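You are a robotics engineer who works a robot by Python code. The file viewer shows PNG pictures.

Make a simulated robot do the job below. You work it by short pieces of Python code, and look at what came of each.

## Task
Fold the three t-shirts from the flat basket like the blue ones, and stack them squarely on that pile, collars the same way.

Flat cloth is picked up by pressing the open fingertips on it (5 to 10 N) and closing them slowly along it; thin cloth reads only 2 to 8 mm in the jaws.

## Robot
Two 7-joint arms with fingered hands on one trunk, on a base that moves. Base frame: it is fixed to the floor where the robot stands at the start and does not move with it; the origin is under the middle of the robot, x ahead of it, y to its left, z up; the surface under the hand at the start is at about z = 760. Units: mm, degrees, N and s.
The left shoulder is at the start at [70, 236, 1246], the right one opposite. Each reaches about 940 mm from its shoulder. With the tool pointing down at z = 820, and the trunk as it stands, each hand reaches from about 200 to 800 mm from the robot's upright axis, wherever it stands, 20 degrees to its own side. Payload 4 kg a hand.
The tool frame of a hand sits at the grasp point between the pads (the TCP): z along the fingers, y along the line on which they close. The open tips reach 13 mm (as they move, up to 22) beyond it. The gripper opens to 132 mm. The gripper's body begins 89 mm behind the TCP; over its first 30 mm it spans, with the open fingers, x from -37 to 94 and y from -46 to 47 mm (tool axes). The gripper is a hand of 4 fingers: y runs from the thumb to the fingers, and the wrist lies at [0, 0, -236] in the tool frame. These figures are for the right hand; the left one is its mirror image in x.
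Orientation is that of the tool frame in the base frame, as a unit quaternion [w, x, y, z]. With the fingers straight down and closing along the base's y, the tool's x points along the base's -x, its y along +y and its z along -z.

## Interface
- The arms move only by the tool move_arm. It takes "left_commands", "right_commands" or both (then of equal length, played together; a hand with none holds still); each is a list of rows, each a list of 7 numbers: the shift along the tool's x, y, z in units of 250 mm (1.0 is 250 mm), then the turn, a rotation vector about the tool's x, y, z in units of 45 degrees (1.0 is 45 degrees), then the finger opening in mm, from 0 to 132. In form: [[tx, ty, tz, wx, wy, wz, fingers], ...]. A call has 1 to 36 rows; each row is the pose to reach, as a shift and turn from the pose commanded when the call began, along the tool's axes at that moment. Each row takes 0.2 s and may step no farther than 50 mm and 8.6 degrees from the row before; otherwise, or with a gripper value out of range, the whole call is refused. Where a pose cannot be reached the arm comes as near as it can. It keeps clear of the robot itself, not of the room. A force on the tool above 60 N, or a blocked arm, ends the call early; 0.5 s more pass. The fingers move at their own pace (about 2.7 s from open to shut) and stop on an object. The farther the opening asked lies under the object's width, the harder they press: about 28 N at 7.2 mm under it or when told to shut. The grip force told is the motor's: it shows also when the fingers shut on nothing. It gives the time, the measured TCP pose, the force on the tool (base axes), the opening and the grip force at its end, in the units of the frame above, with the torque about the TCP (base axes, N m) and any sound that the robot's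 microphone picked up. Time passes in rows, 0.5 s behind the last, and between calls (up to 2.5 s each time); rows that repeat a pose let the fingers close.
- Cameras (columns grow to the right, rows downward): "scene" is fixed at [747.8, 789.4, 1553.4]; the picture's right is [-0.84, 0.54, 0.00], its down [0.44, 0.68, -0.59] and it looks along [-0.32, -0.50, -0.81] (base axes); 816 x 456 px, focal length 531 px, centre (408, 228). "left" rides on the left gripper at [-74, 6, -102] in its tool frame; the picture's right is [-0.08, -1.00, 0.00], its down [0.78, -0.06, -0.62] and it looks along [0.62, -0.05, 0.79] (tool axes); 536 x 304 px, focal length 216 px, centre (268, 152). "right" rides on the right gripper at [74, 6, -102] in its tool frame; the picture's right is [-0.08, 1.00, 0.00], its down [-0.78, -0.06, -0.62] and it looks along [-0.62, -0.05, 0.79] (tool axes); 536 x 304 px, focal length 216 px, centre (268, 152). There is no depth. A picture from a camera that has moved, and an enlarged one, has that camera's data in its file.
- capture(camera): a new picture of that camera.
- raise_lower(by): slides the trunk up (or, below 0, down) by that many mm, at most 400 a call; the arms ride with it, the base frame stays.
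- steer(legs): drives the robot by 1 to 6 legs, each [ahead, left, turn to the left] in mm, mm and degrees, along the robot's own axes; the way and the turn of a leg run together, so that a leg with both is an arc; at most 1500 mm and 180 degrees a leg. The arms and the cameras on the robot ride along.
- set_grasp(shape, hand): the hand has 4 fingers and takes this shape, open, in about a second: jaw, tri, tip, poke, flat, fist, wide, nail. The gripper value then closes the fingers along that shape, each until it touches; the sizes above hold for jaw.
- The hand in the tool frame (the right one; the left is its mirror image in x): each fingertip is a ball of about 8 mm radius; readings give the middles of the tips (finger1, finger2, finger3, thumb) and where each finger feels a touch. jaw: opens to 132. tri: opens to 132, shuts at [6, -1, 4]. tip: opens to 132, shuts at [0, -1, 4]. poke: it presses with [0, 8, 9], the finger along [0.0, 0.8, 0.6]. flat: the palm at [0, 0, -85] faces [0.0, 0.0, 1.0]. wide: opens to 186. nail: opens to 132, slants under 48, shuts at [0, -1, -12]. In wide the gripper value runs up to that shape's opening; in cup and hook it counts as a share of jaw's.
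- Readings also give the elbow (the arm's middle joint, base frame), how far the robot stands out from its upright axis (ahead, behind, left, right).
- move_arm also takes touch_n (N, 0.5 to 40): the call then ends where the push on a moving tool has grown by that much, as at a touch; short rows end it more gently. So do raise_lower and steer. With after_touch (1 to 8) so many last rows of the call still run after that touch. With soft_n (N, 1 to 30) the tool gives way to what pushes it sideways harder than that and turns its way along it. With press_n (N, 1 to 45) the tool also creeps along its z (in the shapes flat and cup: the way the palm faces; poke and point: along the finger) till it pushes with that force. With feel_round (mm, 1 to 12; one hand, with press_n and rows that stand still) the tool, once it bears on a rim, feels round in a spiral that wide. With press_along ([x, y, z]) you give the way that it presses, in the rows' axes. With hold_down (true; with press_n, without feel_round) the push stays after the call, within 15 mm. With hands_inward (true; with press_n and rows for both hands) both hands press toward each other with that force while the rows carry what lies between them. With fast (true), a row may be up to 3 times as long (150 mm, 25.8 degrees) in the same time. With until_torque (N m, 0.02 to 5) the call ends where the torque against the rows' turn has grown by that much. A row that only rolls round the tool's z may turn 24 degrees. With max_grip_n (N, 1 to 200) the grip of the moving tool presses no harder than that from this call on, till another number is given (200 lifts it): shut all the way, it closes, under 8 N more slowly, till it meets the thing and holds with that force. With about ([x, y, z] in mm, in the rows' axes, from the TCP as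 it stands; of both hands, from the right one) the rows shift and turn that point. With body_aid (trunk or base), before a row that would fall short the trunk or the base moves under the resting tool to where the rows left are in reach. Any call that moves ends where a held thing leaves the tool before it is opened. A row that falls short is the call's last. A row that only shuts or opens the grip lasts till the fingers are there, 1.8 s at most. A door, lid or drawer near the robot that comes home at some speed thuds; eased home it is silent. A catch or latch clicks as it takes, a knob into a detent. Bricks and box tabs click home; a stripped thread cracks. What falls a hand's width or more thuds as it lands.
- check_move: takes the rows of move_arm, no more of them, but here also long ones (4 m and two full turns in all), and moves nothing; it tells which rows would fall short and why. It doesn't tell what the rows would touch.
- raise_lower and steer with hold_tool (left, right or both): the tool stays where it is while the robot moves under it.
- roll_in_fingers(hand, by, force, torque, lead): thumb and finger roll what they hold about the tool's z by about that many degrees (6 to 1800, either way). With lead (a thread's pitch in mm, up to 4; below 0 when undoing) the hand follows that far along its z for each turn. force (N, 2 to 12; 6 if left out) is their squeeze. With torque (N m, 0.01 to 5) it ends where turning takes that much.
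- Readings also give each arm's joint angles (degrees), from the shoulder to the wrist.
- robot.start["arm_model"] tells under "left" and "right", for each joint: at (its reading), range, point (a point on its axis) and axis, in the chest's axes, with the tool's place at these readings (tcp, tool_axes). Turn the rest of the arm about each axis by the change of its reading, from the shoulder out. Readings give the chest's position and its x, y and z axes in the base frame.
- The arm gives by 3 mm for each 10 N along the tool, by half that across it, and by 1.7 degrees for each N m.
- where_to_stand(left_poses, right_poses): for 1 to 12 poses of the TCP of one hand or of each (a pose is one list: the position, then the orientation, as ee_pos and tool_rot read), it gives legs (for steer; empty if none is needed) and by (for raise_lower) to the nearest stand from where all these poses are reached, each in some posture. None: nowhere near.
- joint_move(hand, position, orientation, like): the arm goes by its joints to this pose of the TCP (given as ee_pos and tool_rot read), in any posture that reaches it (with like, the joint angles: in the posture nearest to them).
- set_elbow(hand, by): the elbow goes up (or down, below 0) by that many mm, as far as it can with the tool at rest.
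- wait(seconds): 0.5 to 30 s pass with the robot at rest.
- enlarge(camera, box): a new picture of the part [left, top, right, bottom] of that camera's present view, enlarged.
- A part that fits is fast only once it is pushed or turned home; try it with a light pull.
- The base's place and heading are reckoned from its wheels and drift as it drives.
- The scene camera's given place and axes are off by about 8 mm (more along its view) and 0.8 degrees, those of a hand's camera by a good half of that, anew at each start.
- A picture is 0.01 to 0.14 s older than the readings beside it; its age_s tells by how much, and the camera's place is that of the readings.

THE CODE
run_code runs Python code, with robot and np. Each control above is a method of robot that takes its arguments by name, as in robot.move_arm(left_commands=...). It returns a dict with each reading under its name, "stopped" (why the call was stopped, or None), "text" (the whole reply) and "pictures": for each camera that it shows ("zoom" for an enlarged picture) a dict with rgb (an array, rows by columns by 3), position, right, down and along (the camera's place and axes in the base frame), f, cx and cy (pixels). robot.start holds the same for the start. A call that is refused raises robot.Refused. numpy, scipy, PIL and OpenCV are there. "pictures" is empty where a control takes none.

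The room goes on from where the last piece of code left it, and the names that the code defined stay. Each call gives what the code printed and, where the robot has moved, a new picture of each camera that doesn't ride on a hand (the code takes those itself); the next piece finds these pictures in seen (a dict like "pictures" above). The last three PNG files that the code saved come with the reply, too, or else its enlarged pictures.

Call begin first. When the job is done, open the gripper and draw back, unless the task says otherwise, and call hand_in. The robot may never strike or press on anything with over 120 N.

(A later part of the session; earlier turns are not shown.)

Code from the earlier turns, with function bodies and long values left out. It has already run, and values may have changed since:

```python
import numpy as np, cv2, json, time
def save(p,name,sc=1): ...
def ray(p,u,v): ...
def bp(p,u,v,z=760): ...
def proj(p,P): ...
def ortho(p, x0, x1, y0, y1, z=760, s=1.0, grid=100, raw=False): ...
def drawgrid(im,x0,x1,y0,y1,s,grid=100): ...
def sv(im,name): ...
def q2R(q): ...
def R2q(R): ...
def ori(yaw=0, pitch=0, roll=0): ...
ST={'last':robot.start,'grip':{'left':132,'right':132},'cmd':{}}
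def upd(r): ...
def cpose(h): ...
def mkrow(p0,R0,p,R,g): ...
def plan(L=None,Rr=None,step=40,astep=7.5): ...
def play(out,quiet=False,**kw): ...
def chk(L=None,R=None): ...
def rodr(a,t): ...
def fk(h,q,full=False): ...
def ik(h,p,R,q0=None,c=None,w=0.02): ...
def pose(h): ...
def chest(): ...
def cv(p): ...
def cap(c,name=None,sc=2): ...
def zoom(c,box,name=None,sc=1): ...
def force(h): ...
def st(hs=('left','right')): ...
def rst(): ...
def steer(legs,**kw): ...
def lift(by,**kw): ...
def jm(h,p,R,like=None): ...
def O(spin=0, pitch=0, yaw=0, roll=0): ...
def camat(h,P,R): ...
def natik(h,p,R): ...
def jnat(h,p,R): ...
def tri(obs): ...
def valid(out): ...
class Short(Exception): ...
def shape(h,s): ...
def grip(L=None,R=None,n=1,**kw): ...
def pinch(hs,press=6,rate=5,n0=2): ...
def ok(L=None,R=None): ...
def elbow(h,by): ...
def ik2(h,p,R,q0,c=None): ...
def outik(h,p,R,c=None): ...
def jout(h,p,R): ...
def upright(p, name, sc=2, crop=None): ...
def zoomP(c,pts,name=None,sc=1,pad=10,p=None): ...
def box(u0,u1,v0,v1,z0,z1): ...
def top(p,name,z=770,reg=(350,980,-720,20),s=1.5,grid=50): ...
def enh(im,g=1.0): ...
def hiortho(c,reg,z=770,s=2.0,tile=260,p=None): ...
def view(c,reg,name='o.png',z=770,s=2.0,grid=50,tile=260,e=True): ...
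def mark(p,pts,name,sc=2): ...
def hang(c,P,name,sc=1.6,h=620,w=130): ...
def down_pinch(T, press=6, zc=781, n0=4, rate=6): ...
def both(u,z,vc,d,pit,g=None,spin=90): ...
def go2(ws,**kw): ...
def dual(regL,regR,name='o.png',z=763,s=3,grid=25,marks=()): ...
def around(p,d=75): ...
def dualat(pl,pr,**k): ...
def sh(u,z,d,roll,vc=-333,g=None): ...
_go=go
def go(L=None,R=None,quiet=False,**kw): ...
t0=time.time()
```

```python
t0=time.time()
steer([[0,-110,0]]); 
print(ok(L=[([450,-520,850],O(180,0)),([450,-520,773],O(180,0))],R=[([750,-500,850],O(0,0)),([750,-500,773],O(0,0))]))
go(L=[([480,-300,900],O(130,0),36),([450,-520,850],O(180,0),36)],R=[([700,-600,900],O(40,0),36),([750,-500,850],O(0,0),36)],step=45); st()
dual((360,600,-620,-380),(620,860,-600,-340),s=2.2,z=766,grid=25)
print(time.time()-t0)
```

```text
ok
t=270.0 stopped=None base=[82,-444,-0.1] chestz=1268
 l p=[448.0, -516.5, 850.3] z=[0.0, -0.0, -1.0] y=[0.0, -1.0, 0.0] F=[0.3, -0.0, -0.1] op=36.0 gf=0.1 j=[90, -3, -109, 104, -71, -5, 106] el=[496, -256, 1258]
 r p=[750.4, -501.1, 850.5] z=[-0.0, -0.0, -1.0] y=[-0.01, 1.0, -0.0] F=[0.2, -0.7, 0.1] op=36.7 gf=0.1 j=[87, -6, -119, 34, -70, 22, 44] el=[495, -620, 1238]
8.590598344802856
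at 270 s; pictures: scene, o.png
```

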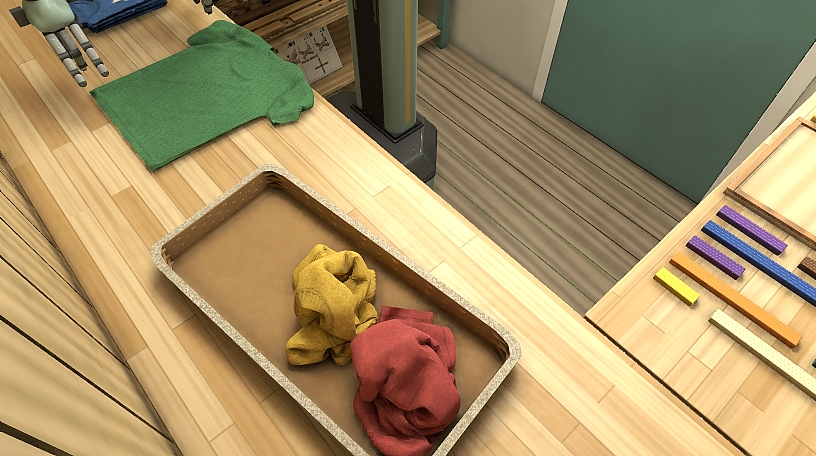

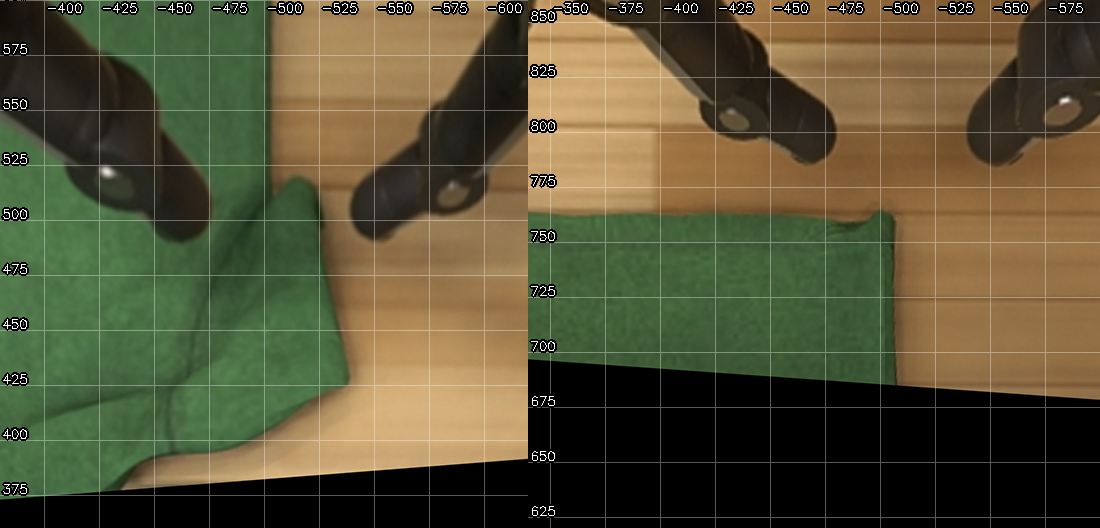

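```python
def pinch2(T,press=6,zc=781,n0=4,rate=6,zh=None):
    # T: {hand:(xy,R,opening,shift_xy)}; the TCP shifts by shift_xy while closing
    if zh is not None:
        a={h:[([t[0][0],t[0][1],zh],t[1],t[2])] for h,t in T.items()}; go(L=a.get('left'),R=a.get('right'),step=35)
    a={h:[([t[0][0],t[0][1],zc],t[1],t[2])] for h,t in T.items()}
    go(L=a.get('left'),R=a.get('right'),step=20,quiet=True)
    n=int(np.ceil(max(t[2] for t in T.values())/rate)); out={}
    for h,t in T.items():
        p,R=cpose(h); s=np.array([t[3][0],t[3][1],0.]); g0=t[2]
        out[h]=[(p,R,g0)]*n0+[(p+s*min(1,(i+1)/n*g0/(g0-6)),R,g0*(1-(i+1)/n)) for i in range(n)]+[(p+s,R,0)]*3
    r=play(out,quiet=True,press_n=press)
    for h in T: print(h,'pinched at',np.round(pose(h)[0],1),'op',r[h+'_opening'],'F',np.round(force(h),1))
    if r['stopped']: raise Short(r['stopped'])
    return r
def arc(p0,p1,h,n,R=None):
    p0=np.array(p0,float);p1=np.array(p1,float); o=[]
    for i in range(1,n+1):
        a=np.pi*i/n; s=(1-np.cos(a))/2
        o.append((p0*(1-s)+p1*s+[0,0,h*np.sin(a)],R))
    return o
t0=time.time()
pinch2({'left':([445,-530],O(180,0),36,(0,15)),'right':([742,-502],O(0,0),36,(0,15))},zh=815)
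pl=pose('left')[0]; pr=pose('right')[0]
go(L=arc(pl,[443,-362,790],58,10,O(180,0)),R=arc(pr,[743,-388,787],36,10,O(0,0))); st()
zs=zoomP('scene',box(360,800,-600,-100,760,780),'z.png',1.4)
print(time.time()-t0)
```

```text
left pinched at [ 444.2 -512.3  774.6] op 0.2 F [-0.4  0.2  5.2]
right pinched at [ 741.9 -488.   775.5] op 0.2 F [-0.8  0.5  4.9]
Traceback (most recent call last):
  File "code50", line 25, in <module>
    go(L=arc(pl,[443,-362,790],58,10,O(180,0)),R=arc(pr,[743,-388,787],36,10,O(0,0))); st()
    ~~^^^^^^^^^^^^^^^^^^^^^^^^^^^^^^^^^^^^^^^^^^^^^^^^^^^^^^^^^^^^^^^^^^^^^^^^^^^^^^^
  File "code47", line 4, in go
    r=_go(L=L,R=R,quiet=quiet,**kw)
  File "code10", line 8, in go
    raise Short(r['text'].split('\n')[0][:400]+' || '+' '.join(l[:400] for l in r['text'].split('\n')[1:] if 'fall short' in l))
Short: left hand would fall short: row 1 (row 1: the arm would meet the other arm; short by 18.0 mm and 0.0 degrees; another posture of the arm reaches the last pose; with body_aid the robot looks for a place from which the rows are in reach) || right hand would fall short: row 6, 7, 8, 9, 10 (row 6: the arm would meet the other arm; short by 3.0 mm and 0.0 degrees; the last pose is in reach with the trunk moved by -100.0 mm; with body_aid the robot looks for a place from which the rows are in reach)
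at 275 s; pictures: scene
```

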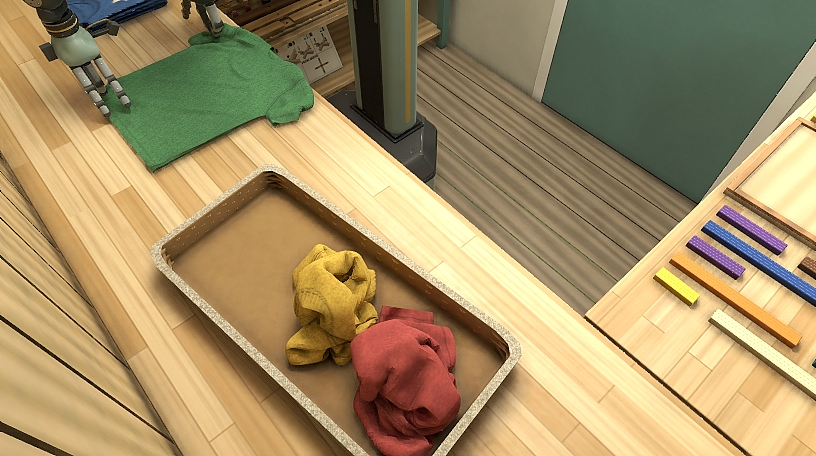

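```python
st(); print(ST['last']['left_fingertips'],ST['last']['right_fingertips'])
def pinchview(name='p.png',hs=('left','right')):
    ims=[]
    for h in hs:
        z=zoom(h,[168,70,368,240]); ims.append(cv2.rotate(np.asarray(z['rgb']).astype(np.uint8),cv2.ROTATE_180))
    sv(np.hstack(ims),name)
pinchview()
zs=zoomP('scene',box(360,800,-600,-300,760,780),'z.png',1.4)
```

```text
t=275.1 stopped=None base=[82,-444,-0.1] chestz=1268
 l p=[444.2, -512.3, 774.6] z=[0.0, 0.0, -1.0] y=[0.0, -1.0, -0.0] F=[-0.4, 0.2, 5.2] op=0.2 gf=27.8 j=[82, -4, -116, 97, -66, -11, 101] el=[492, -264, 1208]
 r p=[741.9, -488.0, 775.5] z=[-0.0, -0.0, -1.0] y=[-0.01, 1.0, -0.0] F=[-0.8, 0.5, 4.9] op=0.2 gf=27.3 j=[78, -15, -134, 19, -62, 32, 46] el=[470, -571, 1177]
[[-23.3, 92.4, -4.5], [0.0, 6.6, 5.8], [23.7, 93.2, -3.9], [0.1, -11.9, 3.5]] [[24.2, 96.2, -6.2], [0.4, 7.1, 3.9], [-22.8, 92.1, -3.5], [-0.3, -9.1, 4.1]]
at 275 s; pictures: p.png, z.png
```

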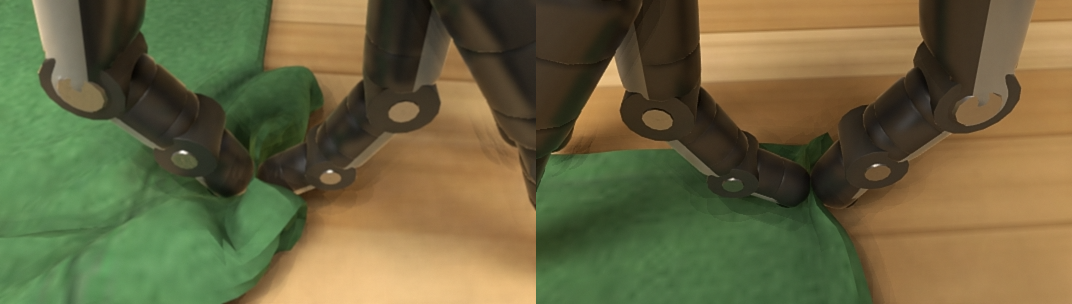

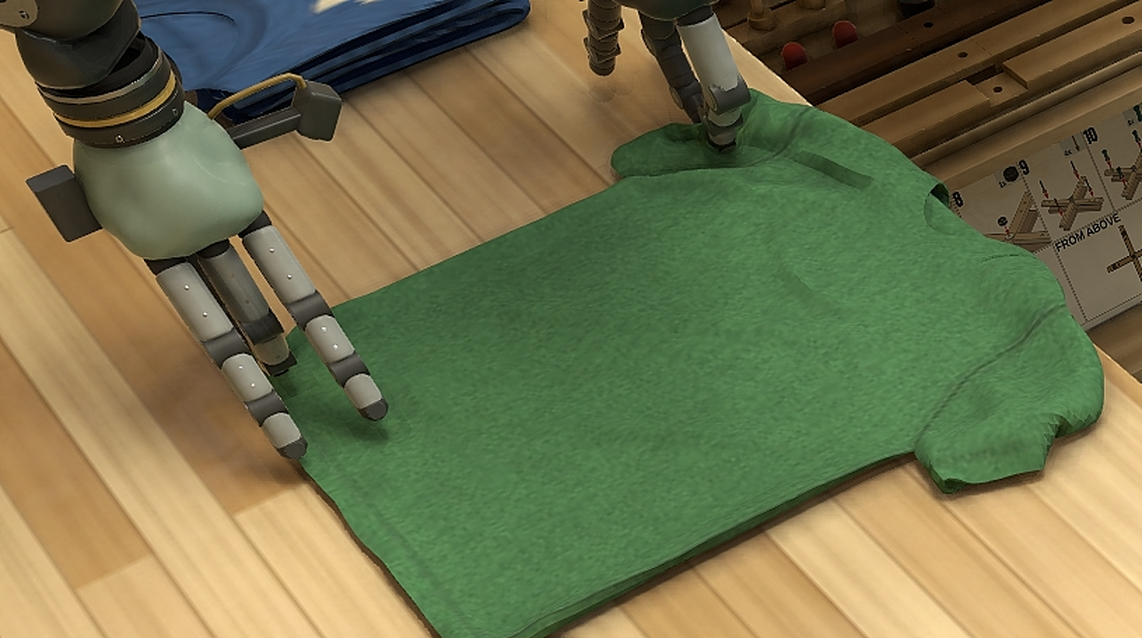

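```python
def arcR(p0,p1,h,n,Rs):
    o=arc(p0,p1,h,n); return [(p,Rs[min(i,len(Rs)-1)]) for i,(p,_) in enumerate(o)]
pl=pose('left')[0]; pr=pose('right')[0]
AL=arcR(pl,[443,-362,790],58,10,[O(180,0,0,roll=-a) for a in(7,14,20,25)])
AR=arcR(pr,[743,-388,787],36,10,[O(0,-a) for a in(5,10,15,20)])
print(ok(L=AL,R=AR))
```

```text
ok
at 275 s; pictures: scene
```

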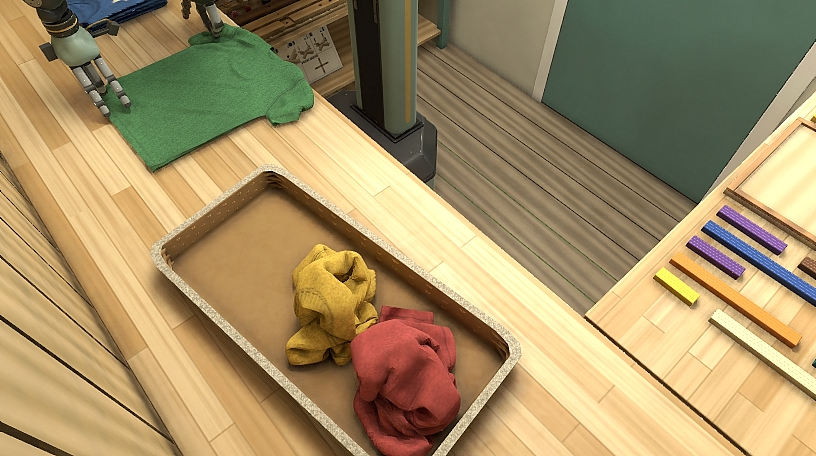

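```python
t0=time.time()
go(L=AL,R=AR); st()
zs=zoomP('scene',box(360,800,-600,-150,760,780),'z.png',1.4)
dual((360,600,-520,-280),(620,860,-520,-260),s=2.2,z=772,grid=25)
print(time.time()-t0)
```

```text
t=278.5 stopped=None base=[82,-444,-0.1] chestz=1269
 l p=[443.3, -360.7, 789.1] z=[-0.0, -0.42, -0.91] y=[-0.0, -0.91, 0.42] F=[-0.4, -0.0, 0.3] op=0.3 gf=27.3 j=[79, 46, -119, 122, -37, -15, 63] el=[404, 22, 1204]
 r p=[742.9, -386.7, 784.8] z=[0.34, 0.0, -0.94] y=[0.01, 1.0, 0.0] F=[-0.0, 1.3, -0.4] op=0.2 gf=28.0 j=[77, -8, -107, 48, -59, -17, 56] el=[480, -604, 1180]
40.49150562286377
at 279 s; pictures: scene, z.png, o.png
```

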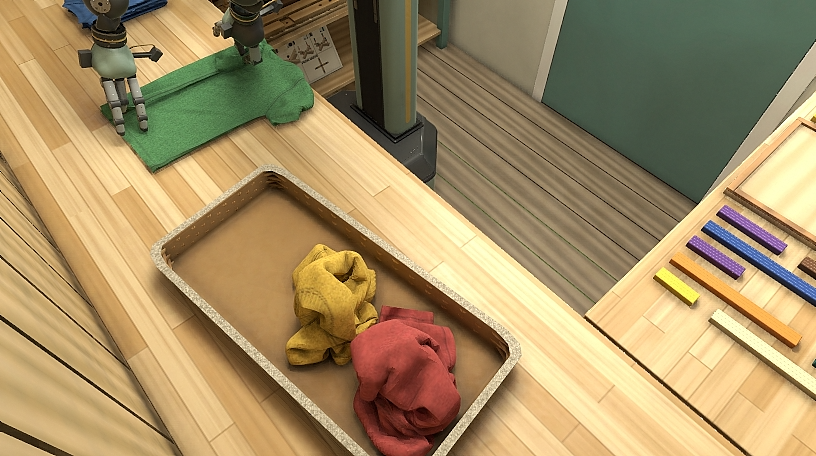

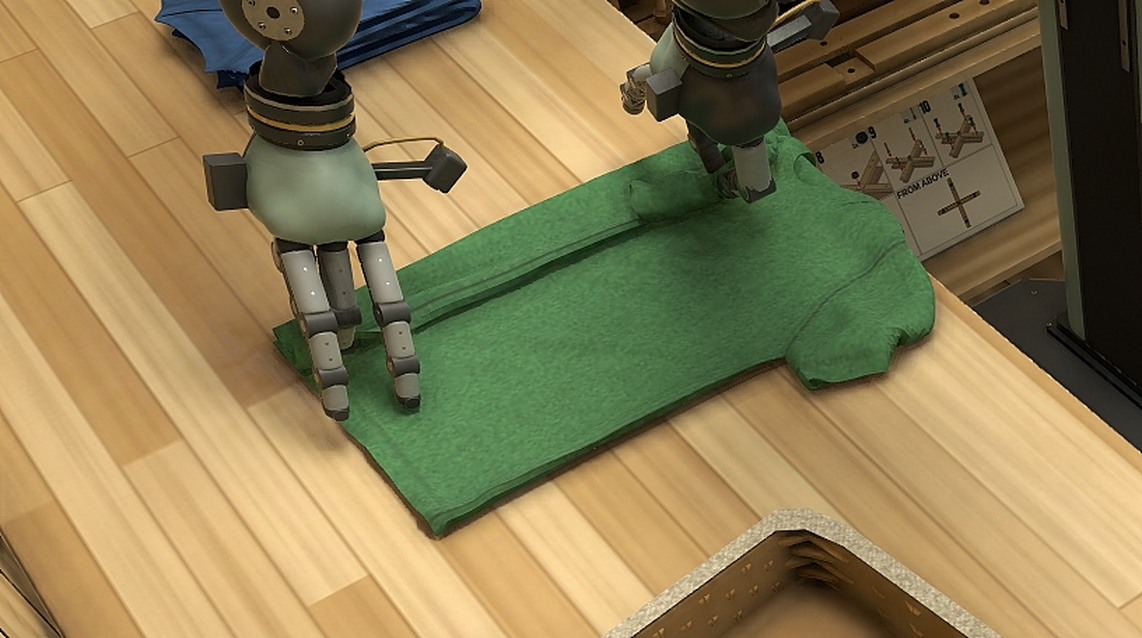

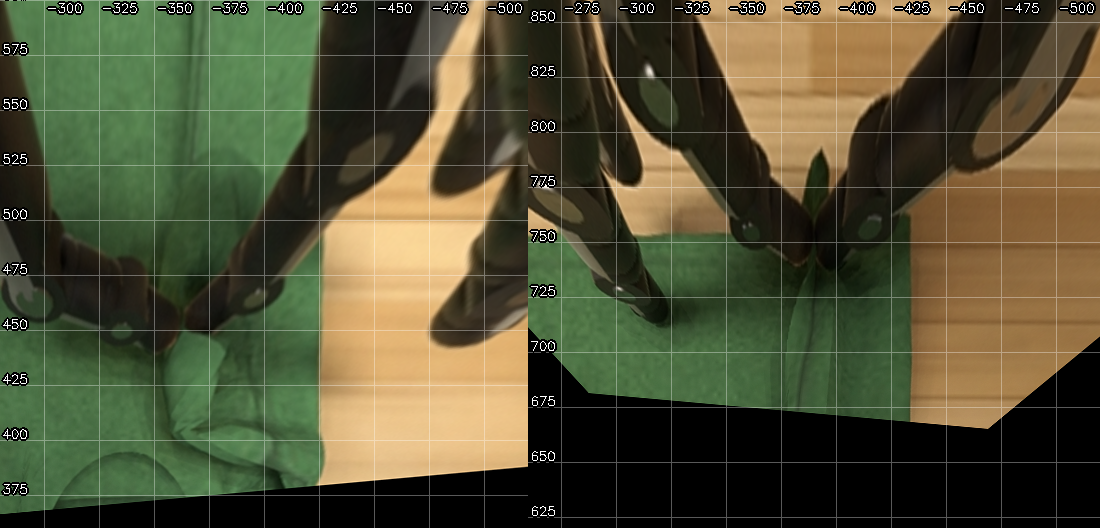

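```python
t0=time.time()
def release(T,g=36,n=5,up=45):
    # T: {hand: shift_xy while opening}
    out={}
    for h,s in T.items():
        p,R=cpose(h); s=np.array([s[0],s[1],0.])
        out[h]=[(p+s*(i+1)/n,R,g*(i+1)/n) for i in range(n)]+[(p+s,R,g)]*2+[(p+s*1.2+[0,0,up*(i+1)/3],R,g) for i in range(3)]
    r=play(out,quiet=True)
    if r['stopped']: raise Short(r['stopped'])
    return r
release({'left':(0,14),'right':(0,14)})
zs=zoomP('scene',box(360,800,-600,-150,760,780),'z.png',1.4)
dual((360,600,-480,-130),(620,860,-480,-160),s=1.8,z=770,grid=25)
print(time.time()-t0)
```

```text
20.386354446411133
at 281 s; pictures: scene, z.png, o.png
```

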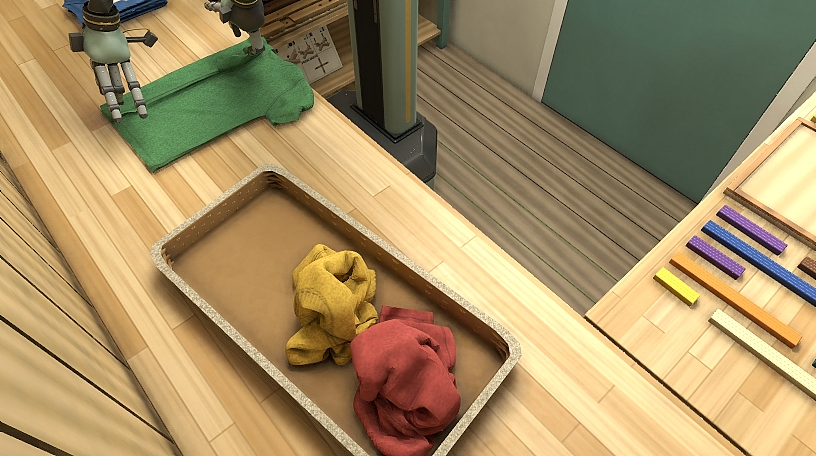

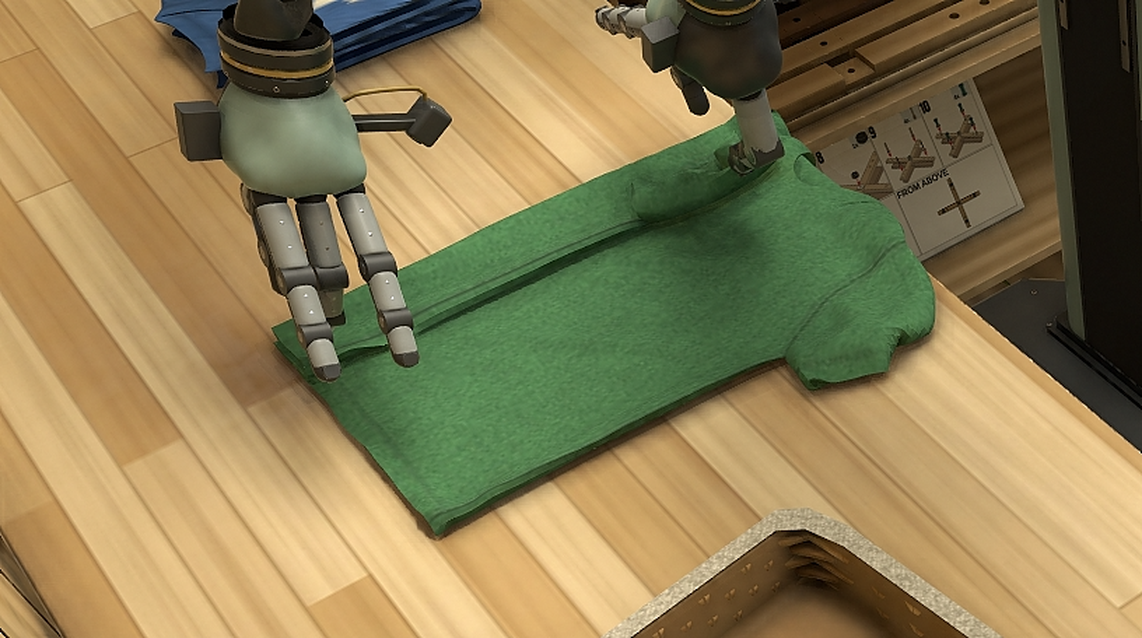

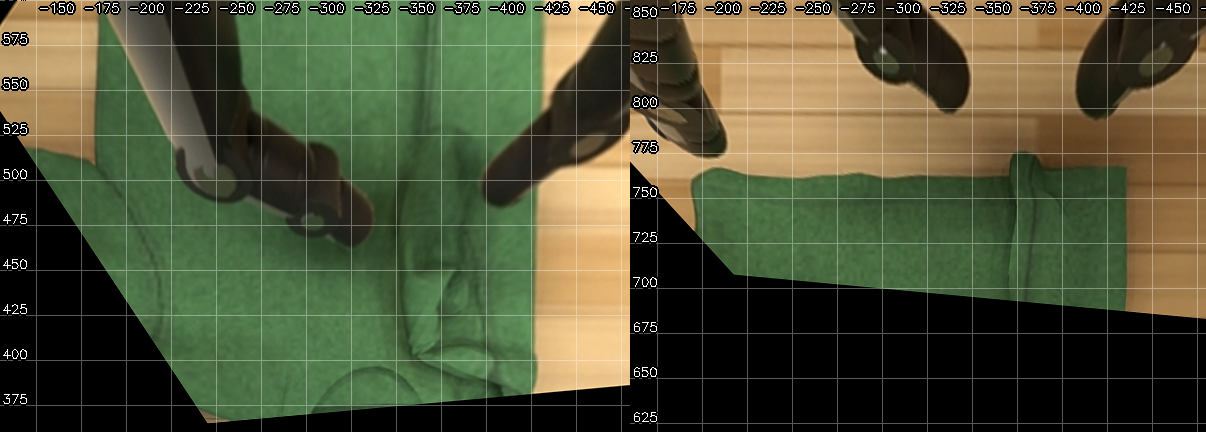

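```python
t0=time.time()
go(L=[([470,-250,900],O(120,0,0,roll=0),80)],R=[([700,-520,930],O(30,-10),80)],step=45); st()
zs=zoomP('scene',box(360,540,-440,-300,760,800),'z.png',1.2)
z=zoomP('left',box(360,540,-440,-300,760,800)); upright(z,'left.png',1.6)
print(time.time()-t0)
```

```text
t=283.4 stopped=None base=[82,-444,-0.1] chestz=1272
 l p=[470.4, -251.4, 897.9] z=[-0.01, -0.01, -1.0] y=[-0.87, -0.5, 0.01] F=[0.3, 0.7, 0.1] op=79.6 gf=0.1 j=[106, 42, -123, 130, -65, -4, 24] el=[421, 5, 1336]
 r p=[698.8, -518.8, 929.3] z=[0.18, -0.0, -0.98] y=[-0.48, 0.87, -0.09] F=[-0.2, -0.4, 0.0] op=79.4 gf=0.0 j=[97, 16, -107, 82, -72, -1, 36] el=[491, -752, 1301]
9.748509407043457
at 283 s; pictures: scene, z.png, left.png
```

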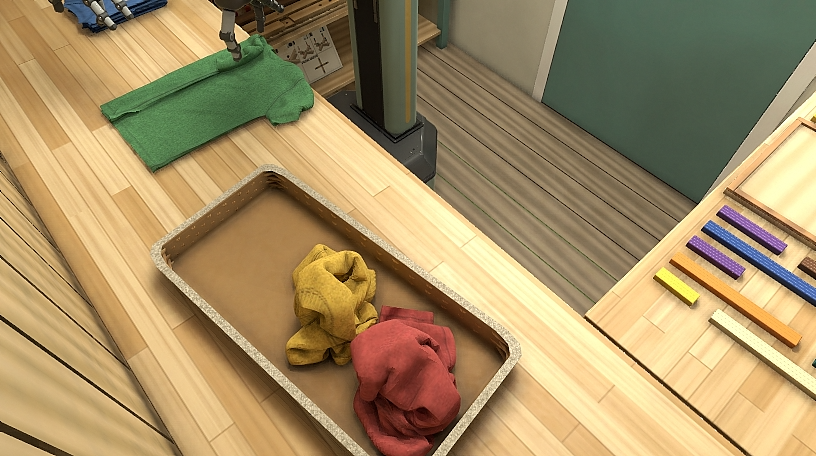

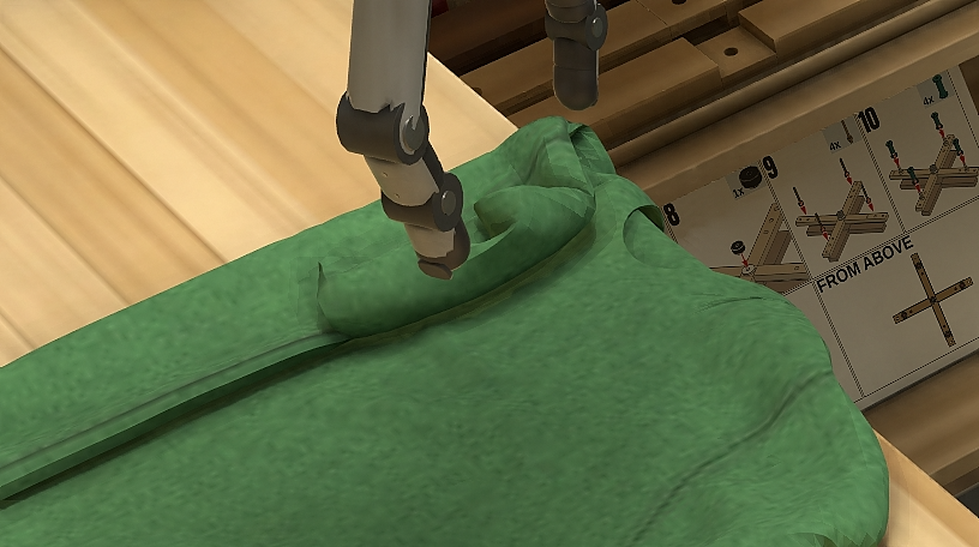

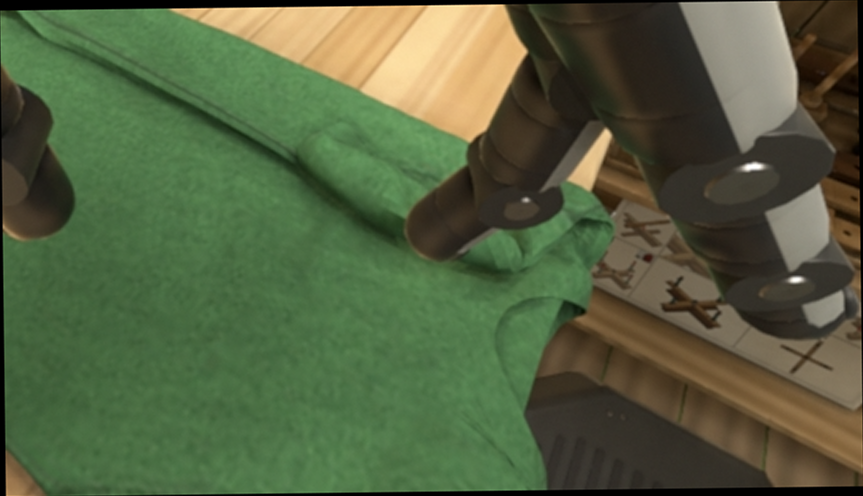

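```python
t0=time.time()
RL=O(180,0)
go(L=[([445,-365,840],RL,60)],R=[([720,-650,950],O(30,-10),80)],step=45)
a=cap('left'); zs=zoomP('scene',box(360,540,-440,-300,760,800))
sv(drawgrid(enh(ortho(a,370,570,-460,-260,z=778,s=4,raw=True)),370,570,-460,-260,4,25),'o.png')
r=go(L=[([445,-365,800],RL,60)]); r=go(L=[([445,-365,787],RL,60)],step=5); st(['left'])
pinchview(hs=('left',))
print(time.time()-t0)
```

```text
t=288.0 stopped=None base=[82,-444,-0.1] chestz=1269
 l p=[442.5, -365.1, 786.3] z=[-0.01, 0.0, -1.0] y=[-0.01, -1.0, -0.0] F=[0.8, 1.1, 0.1] op=60.3 gf=0.1 j=[86, 20, -120, 116, -63, -17, 93] el=[489, -119, 1229]
10.508912324905396
at 288 s; pictures: scene, o.png, p.png
```

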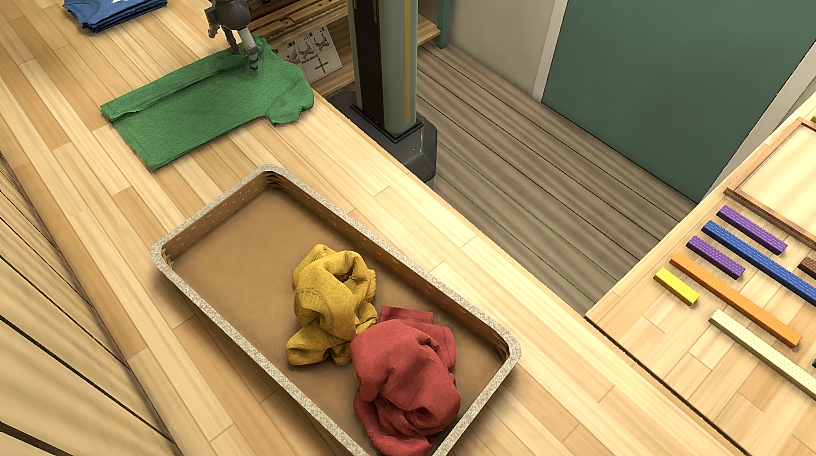

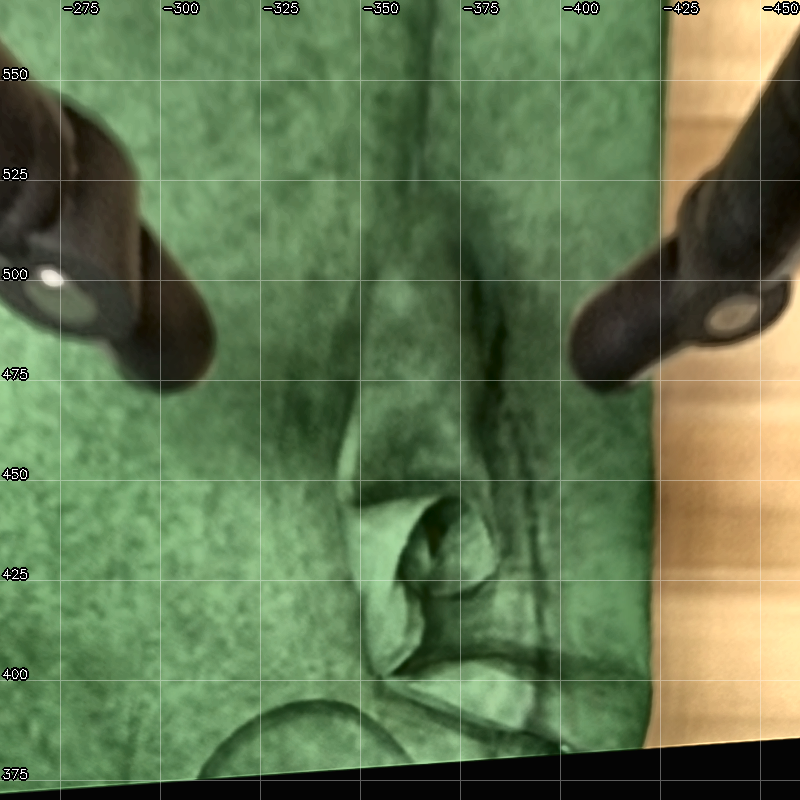

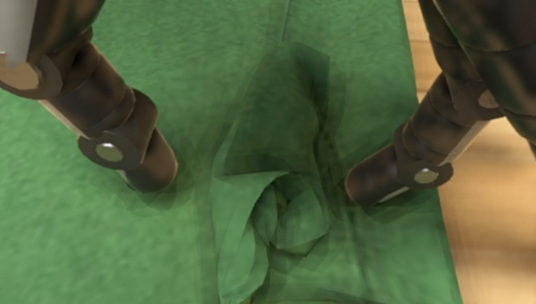

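```python
t0=time.time()
go(L=[([442,-340,787],RL,60),([442,-290,787],RL,60)],step=8); st(['left'])
pinchview(hs=('left',))
go(L=[([442,-280,815],RL,60),([460,-340,860],RL,100)],step=30)
a=cap('left')
sv(drawgrid(enh(ortho(a,370,570,-460,-260,z=775,s=4,raw=True)),370,570,-460,-260,4,25),'o.png')
print(time.time()-t0)
```

```text
t=290.7 stopped=None base=[82,-444,-0.1] chestz=1267
 l p=[442.5, -289.7, 786.9] z=[-0.01, 0.0, -1.0] y=[-0.01, -1.0, -0.0] F=[0.4, -0.2, 0.6] op=60.6 gf=0.1 j=[89, 32, -125, 122, -60, -19, 84] el=[457, -45, 1244]
34.8061306476593
at 292 s; pictures: scene, p.png, o.png
```

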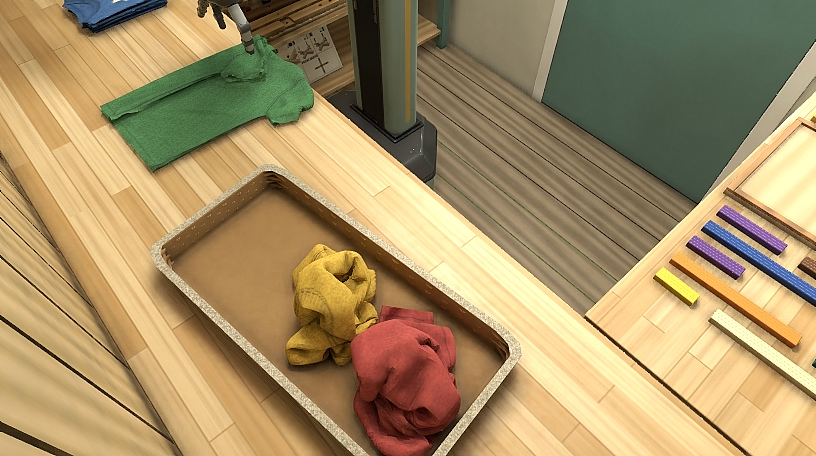

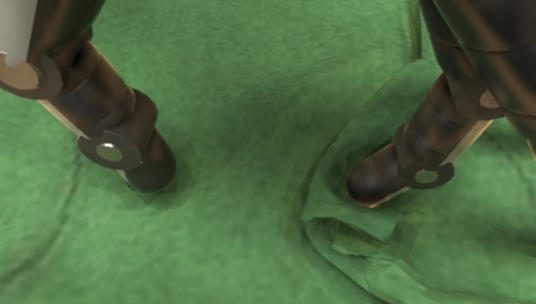

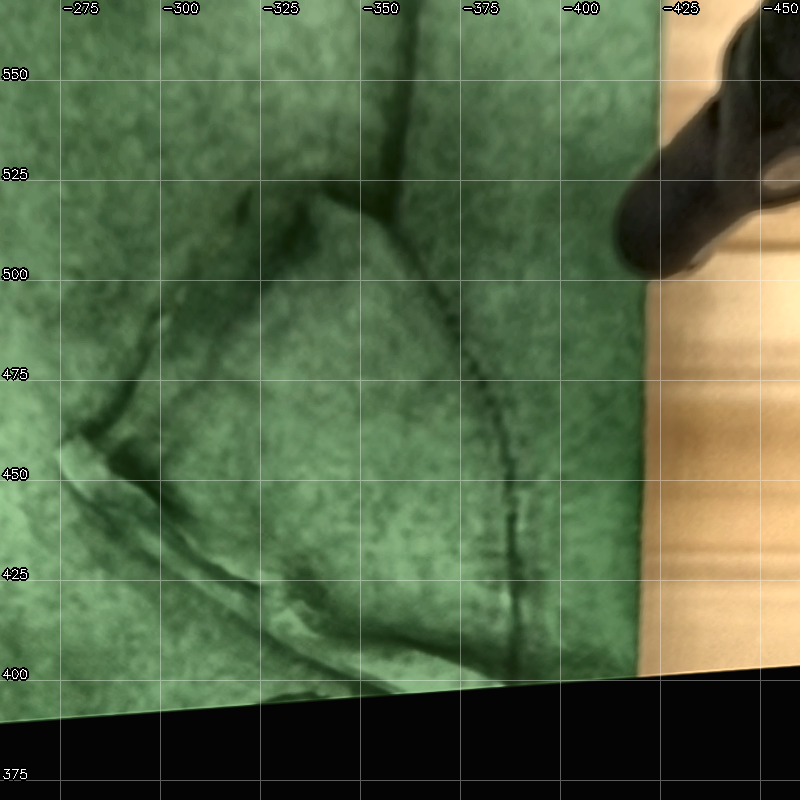

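```python
t0=time.time()
go(L=[([600,-300,930],O(180,0),36)],R=[([560,-620,930],O(0,0),36)],step=45)
steer([[0,205,0]])
go(L=[([742,-194,850],O(180,-12),36)],R=[([450,-150,850],O(0,0),36)],step=45); st()
dual((640,860,-330,-90),(380,600,-290,-50),s=2.2,z=767,grid=25)
print(time.time()-t0)
```

```text
t=298.3 stopped=None base=[83,-243,-0.3] chestz=1258
 l p=[742.9, -195.2, 850.3] z=[0.21, 0.0, -0.98] y=[-0.0, -1.0, -0.0] F=[0.3, -0.0, -0.9] op=35.7 gf=0.0 j=[94, 6, -119, 68, -59, 4, 64] el=[501, 0, 1267]
 r p=[450.9, -148.6, 852.8] z=[-0.0, 0.0, -1.0] y=[0.0, 1.0, 0.0] F=[-0.1, -0.2, 1.1] op=35.7 gf=0.1 j=[92, -6, -109, 101, -71, -2, 106] el=[494, -411, 1260]
12.037217855453491
at 298 s; pictures: scene, o.png
```

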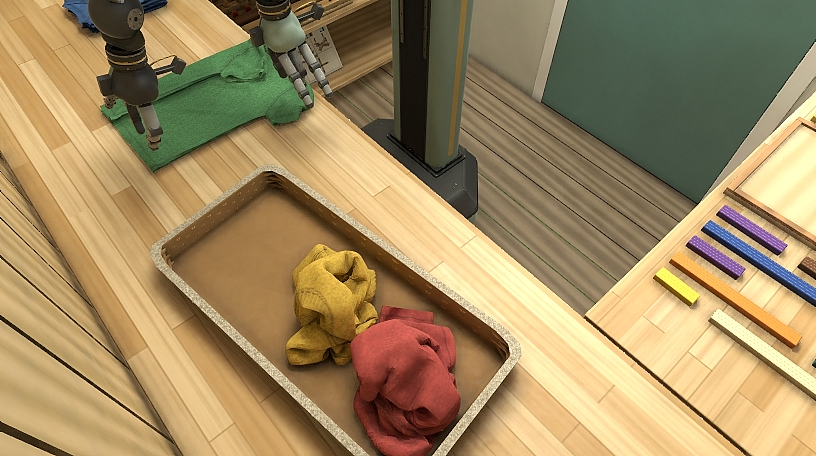

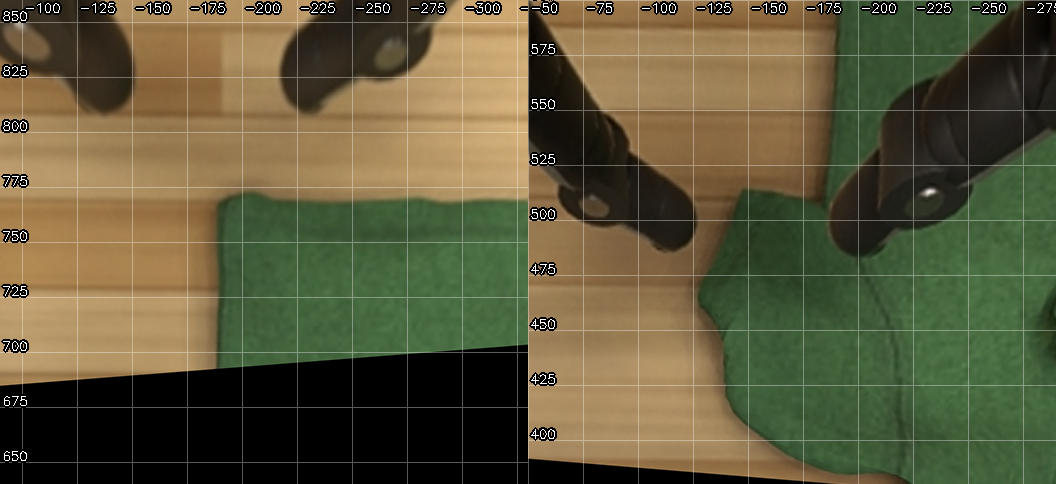

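```python
t0=time.time()
pinch2({'left':([746,-194],O(180,-8),36,(0,-15)),'right':([445,-143],O(0,0),36,(0,-15))},zh=815)
pl=pose('left')[0]; pr=pose('right')[0]
AR=arcR(pr,[443,-322,795],62,10,[O(0,0,0,roll=a) for a in(7,14,20,25)])
AL=arcR(pl,[747,-309,787],36,10,[O(180,-a) for a in(10,14,17,18)])
print(ok(L=AL,R=AR))
go(L=AL,R=AR); st()
zs=zoomP('scene',box(360,800,-600,-150,760,780),'z.png',1.4)
dual((640,860,-460,-200),(380,600,-460,-200),s=2.0,z=772,grid=25)
print(time.time()-t0)
```

```text
left pinched at [ 748.5 -211.5  772.7] op 14.6 F [1.  1.2 5.1]
right pinched at [ 444.  -157.3  775.5] op 0.0 F [-0.1 -0.2  4.8]
ok
t=306.2 stopped=None base=[83,-243,-0.3] chestz=1256
 l p=[746.5, -309.4, 785.5] z=[0.31, -0.0, -0.95] y=[-0.0, -1.0, 0.0] F=[-0.2, 0.3, -0.4] op=7.8 gf=13.2 j=[83, -12, -120, 46, -56, -3, 64] el=[479, -108, 1199]
 r p=[442.6, -324.2, 795.2] z=[0.0, 0.42, -0.91] y=[-0.0, 0.91, 0.42] F=[0.6, -0.3, 0.1] op=0.0 gf=28.0 j=[83, 45, -120, 124, -37, -15, 66] el=[414, -704, 1209]
121.75604963302612
at 306 s; pictures: scene, z.png, o.png
```

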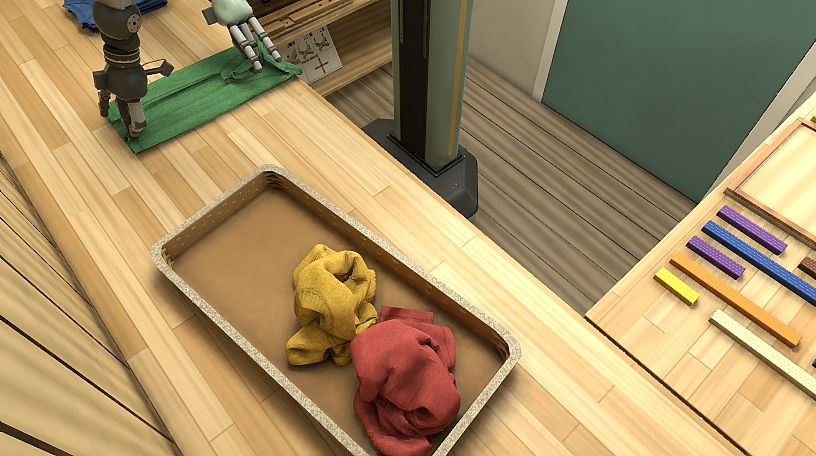

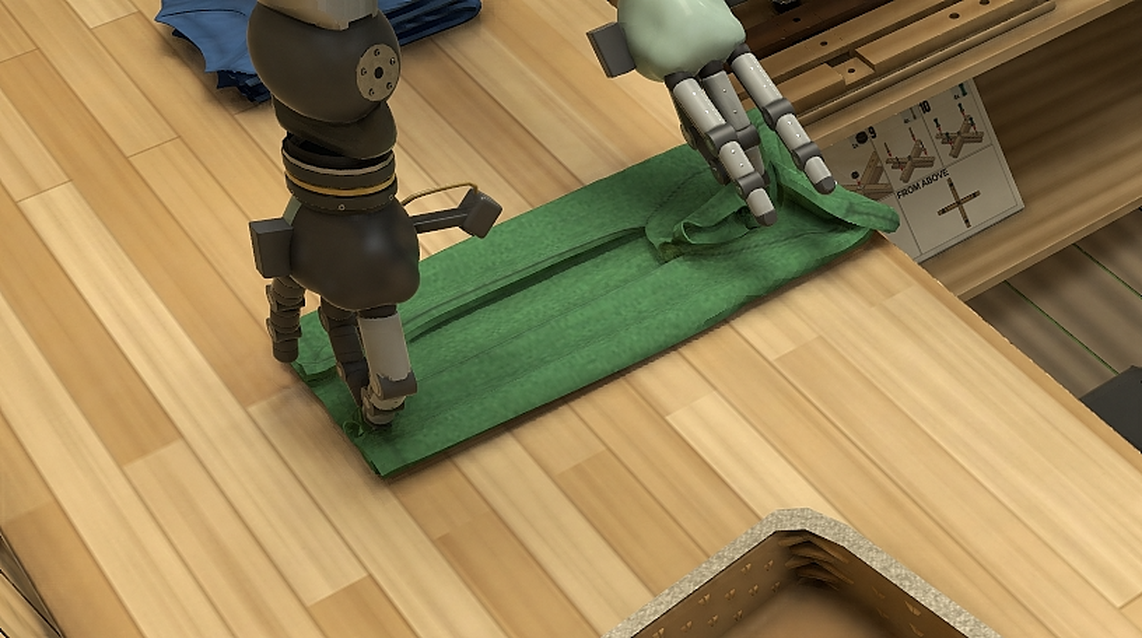

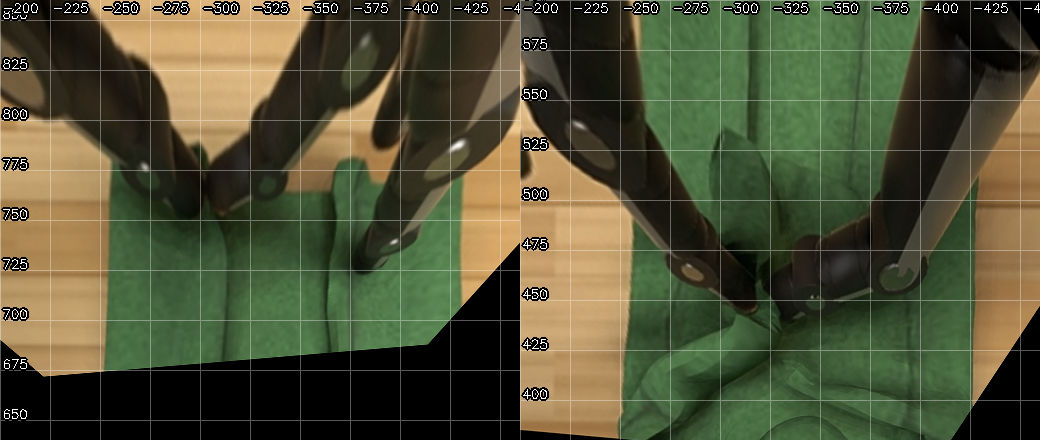

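```python
t0=time.time()
go(L=[([747,-315,786],None)],R=[([443,-322,792],None)])
release({'left':(0,-14),'right':(0,-14)})
go(L=[([740,-200,930],O(180,-10),60)],R=[([455,-320,860],O(0,0),100)],step=45)
a=cap('right')
sv(drawgrid(enh(ortho(a,370,570,-440,-240,z=778,s=4,raw=True)),370,570,-440,-240,4,25),'o.png')
zs=zoomP('scene',box(360,800,-600,-150,760,780),'z.png',1.4)
print(time.time()-t0)
```

```text
54.070984840393066
at 312 s; pictures: scene, o.png, z.png
```

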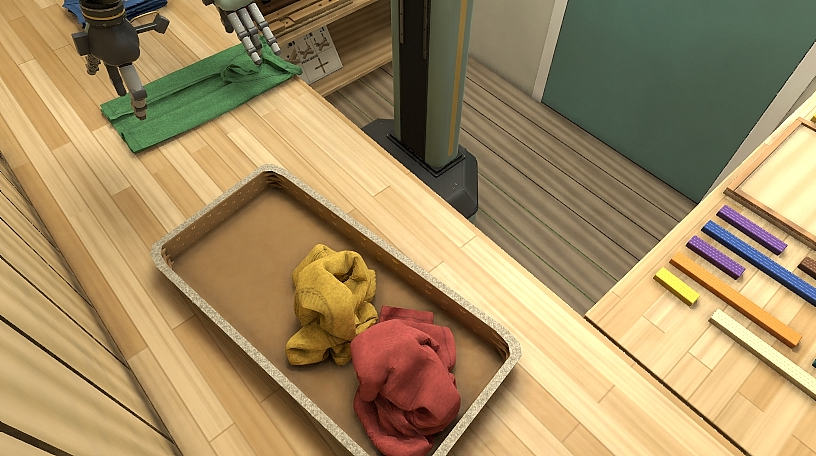

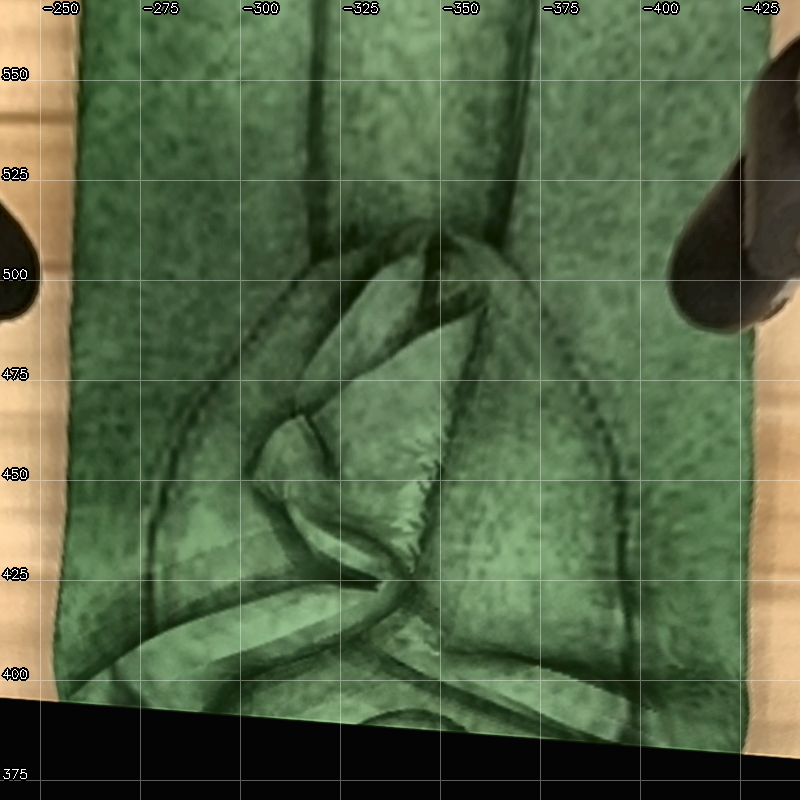

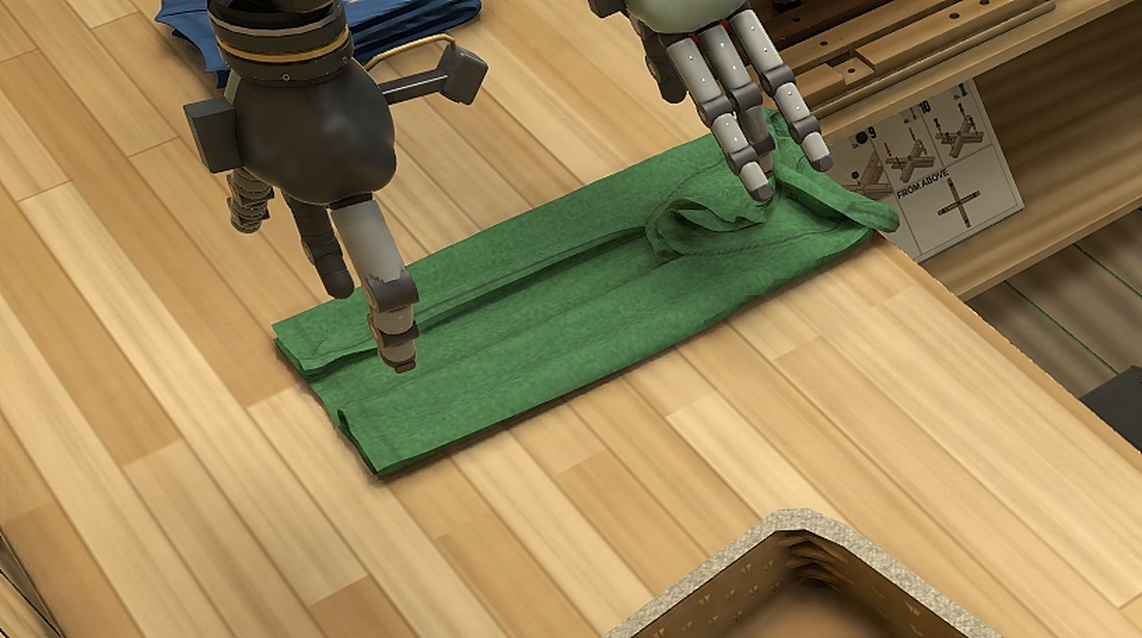

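```python
t0=time.time()
RR=O(0,0)
go(R=[([452,-324,810],RR,60)]); go(R=[([452,-324,789],RR,60)],step=7)
go(R=[([453,-365,790],RR,60),([456,-408,790],RR,60)],step=8); st(['right'])
pinchview(hs=('right',))
go(R=[([456,-418,820],RR,60),([440,-340,870],RR,110)],step=30)
a=cap('right')
sv(drawgrid(enh(ortho(a,360,560,-440,-240,z=776,s=4,raw=True)),360,560,-440,-240,4,25),'o.png')
print(time.time()-t0)
```

```text
t=316.6 stopped=None base=[83,-243,-0.3] chestz=1268
 r p=[456.8, -408.0, 788.7] z=[0.0, 0.0, -1.0] y=[-0.0, 1.0, 0.0] F=[0.6, -0.6, -0.3] op=60.0 gf=0.1 j=[90, 34, -125, 121, -59, -18, 82] el=[456, -649, 1248]
45.693016052246094
at 318 s; pictures: scene, p.png, o.png
```

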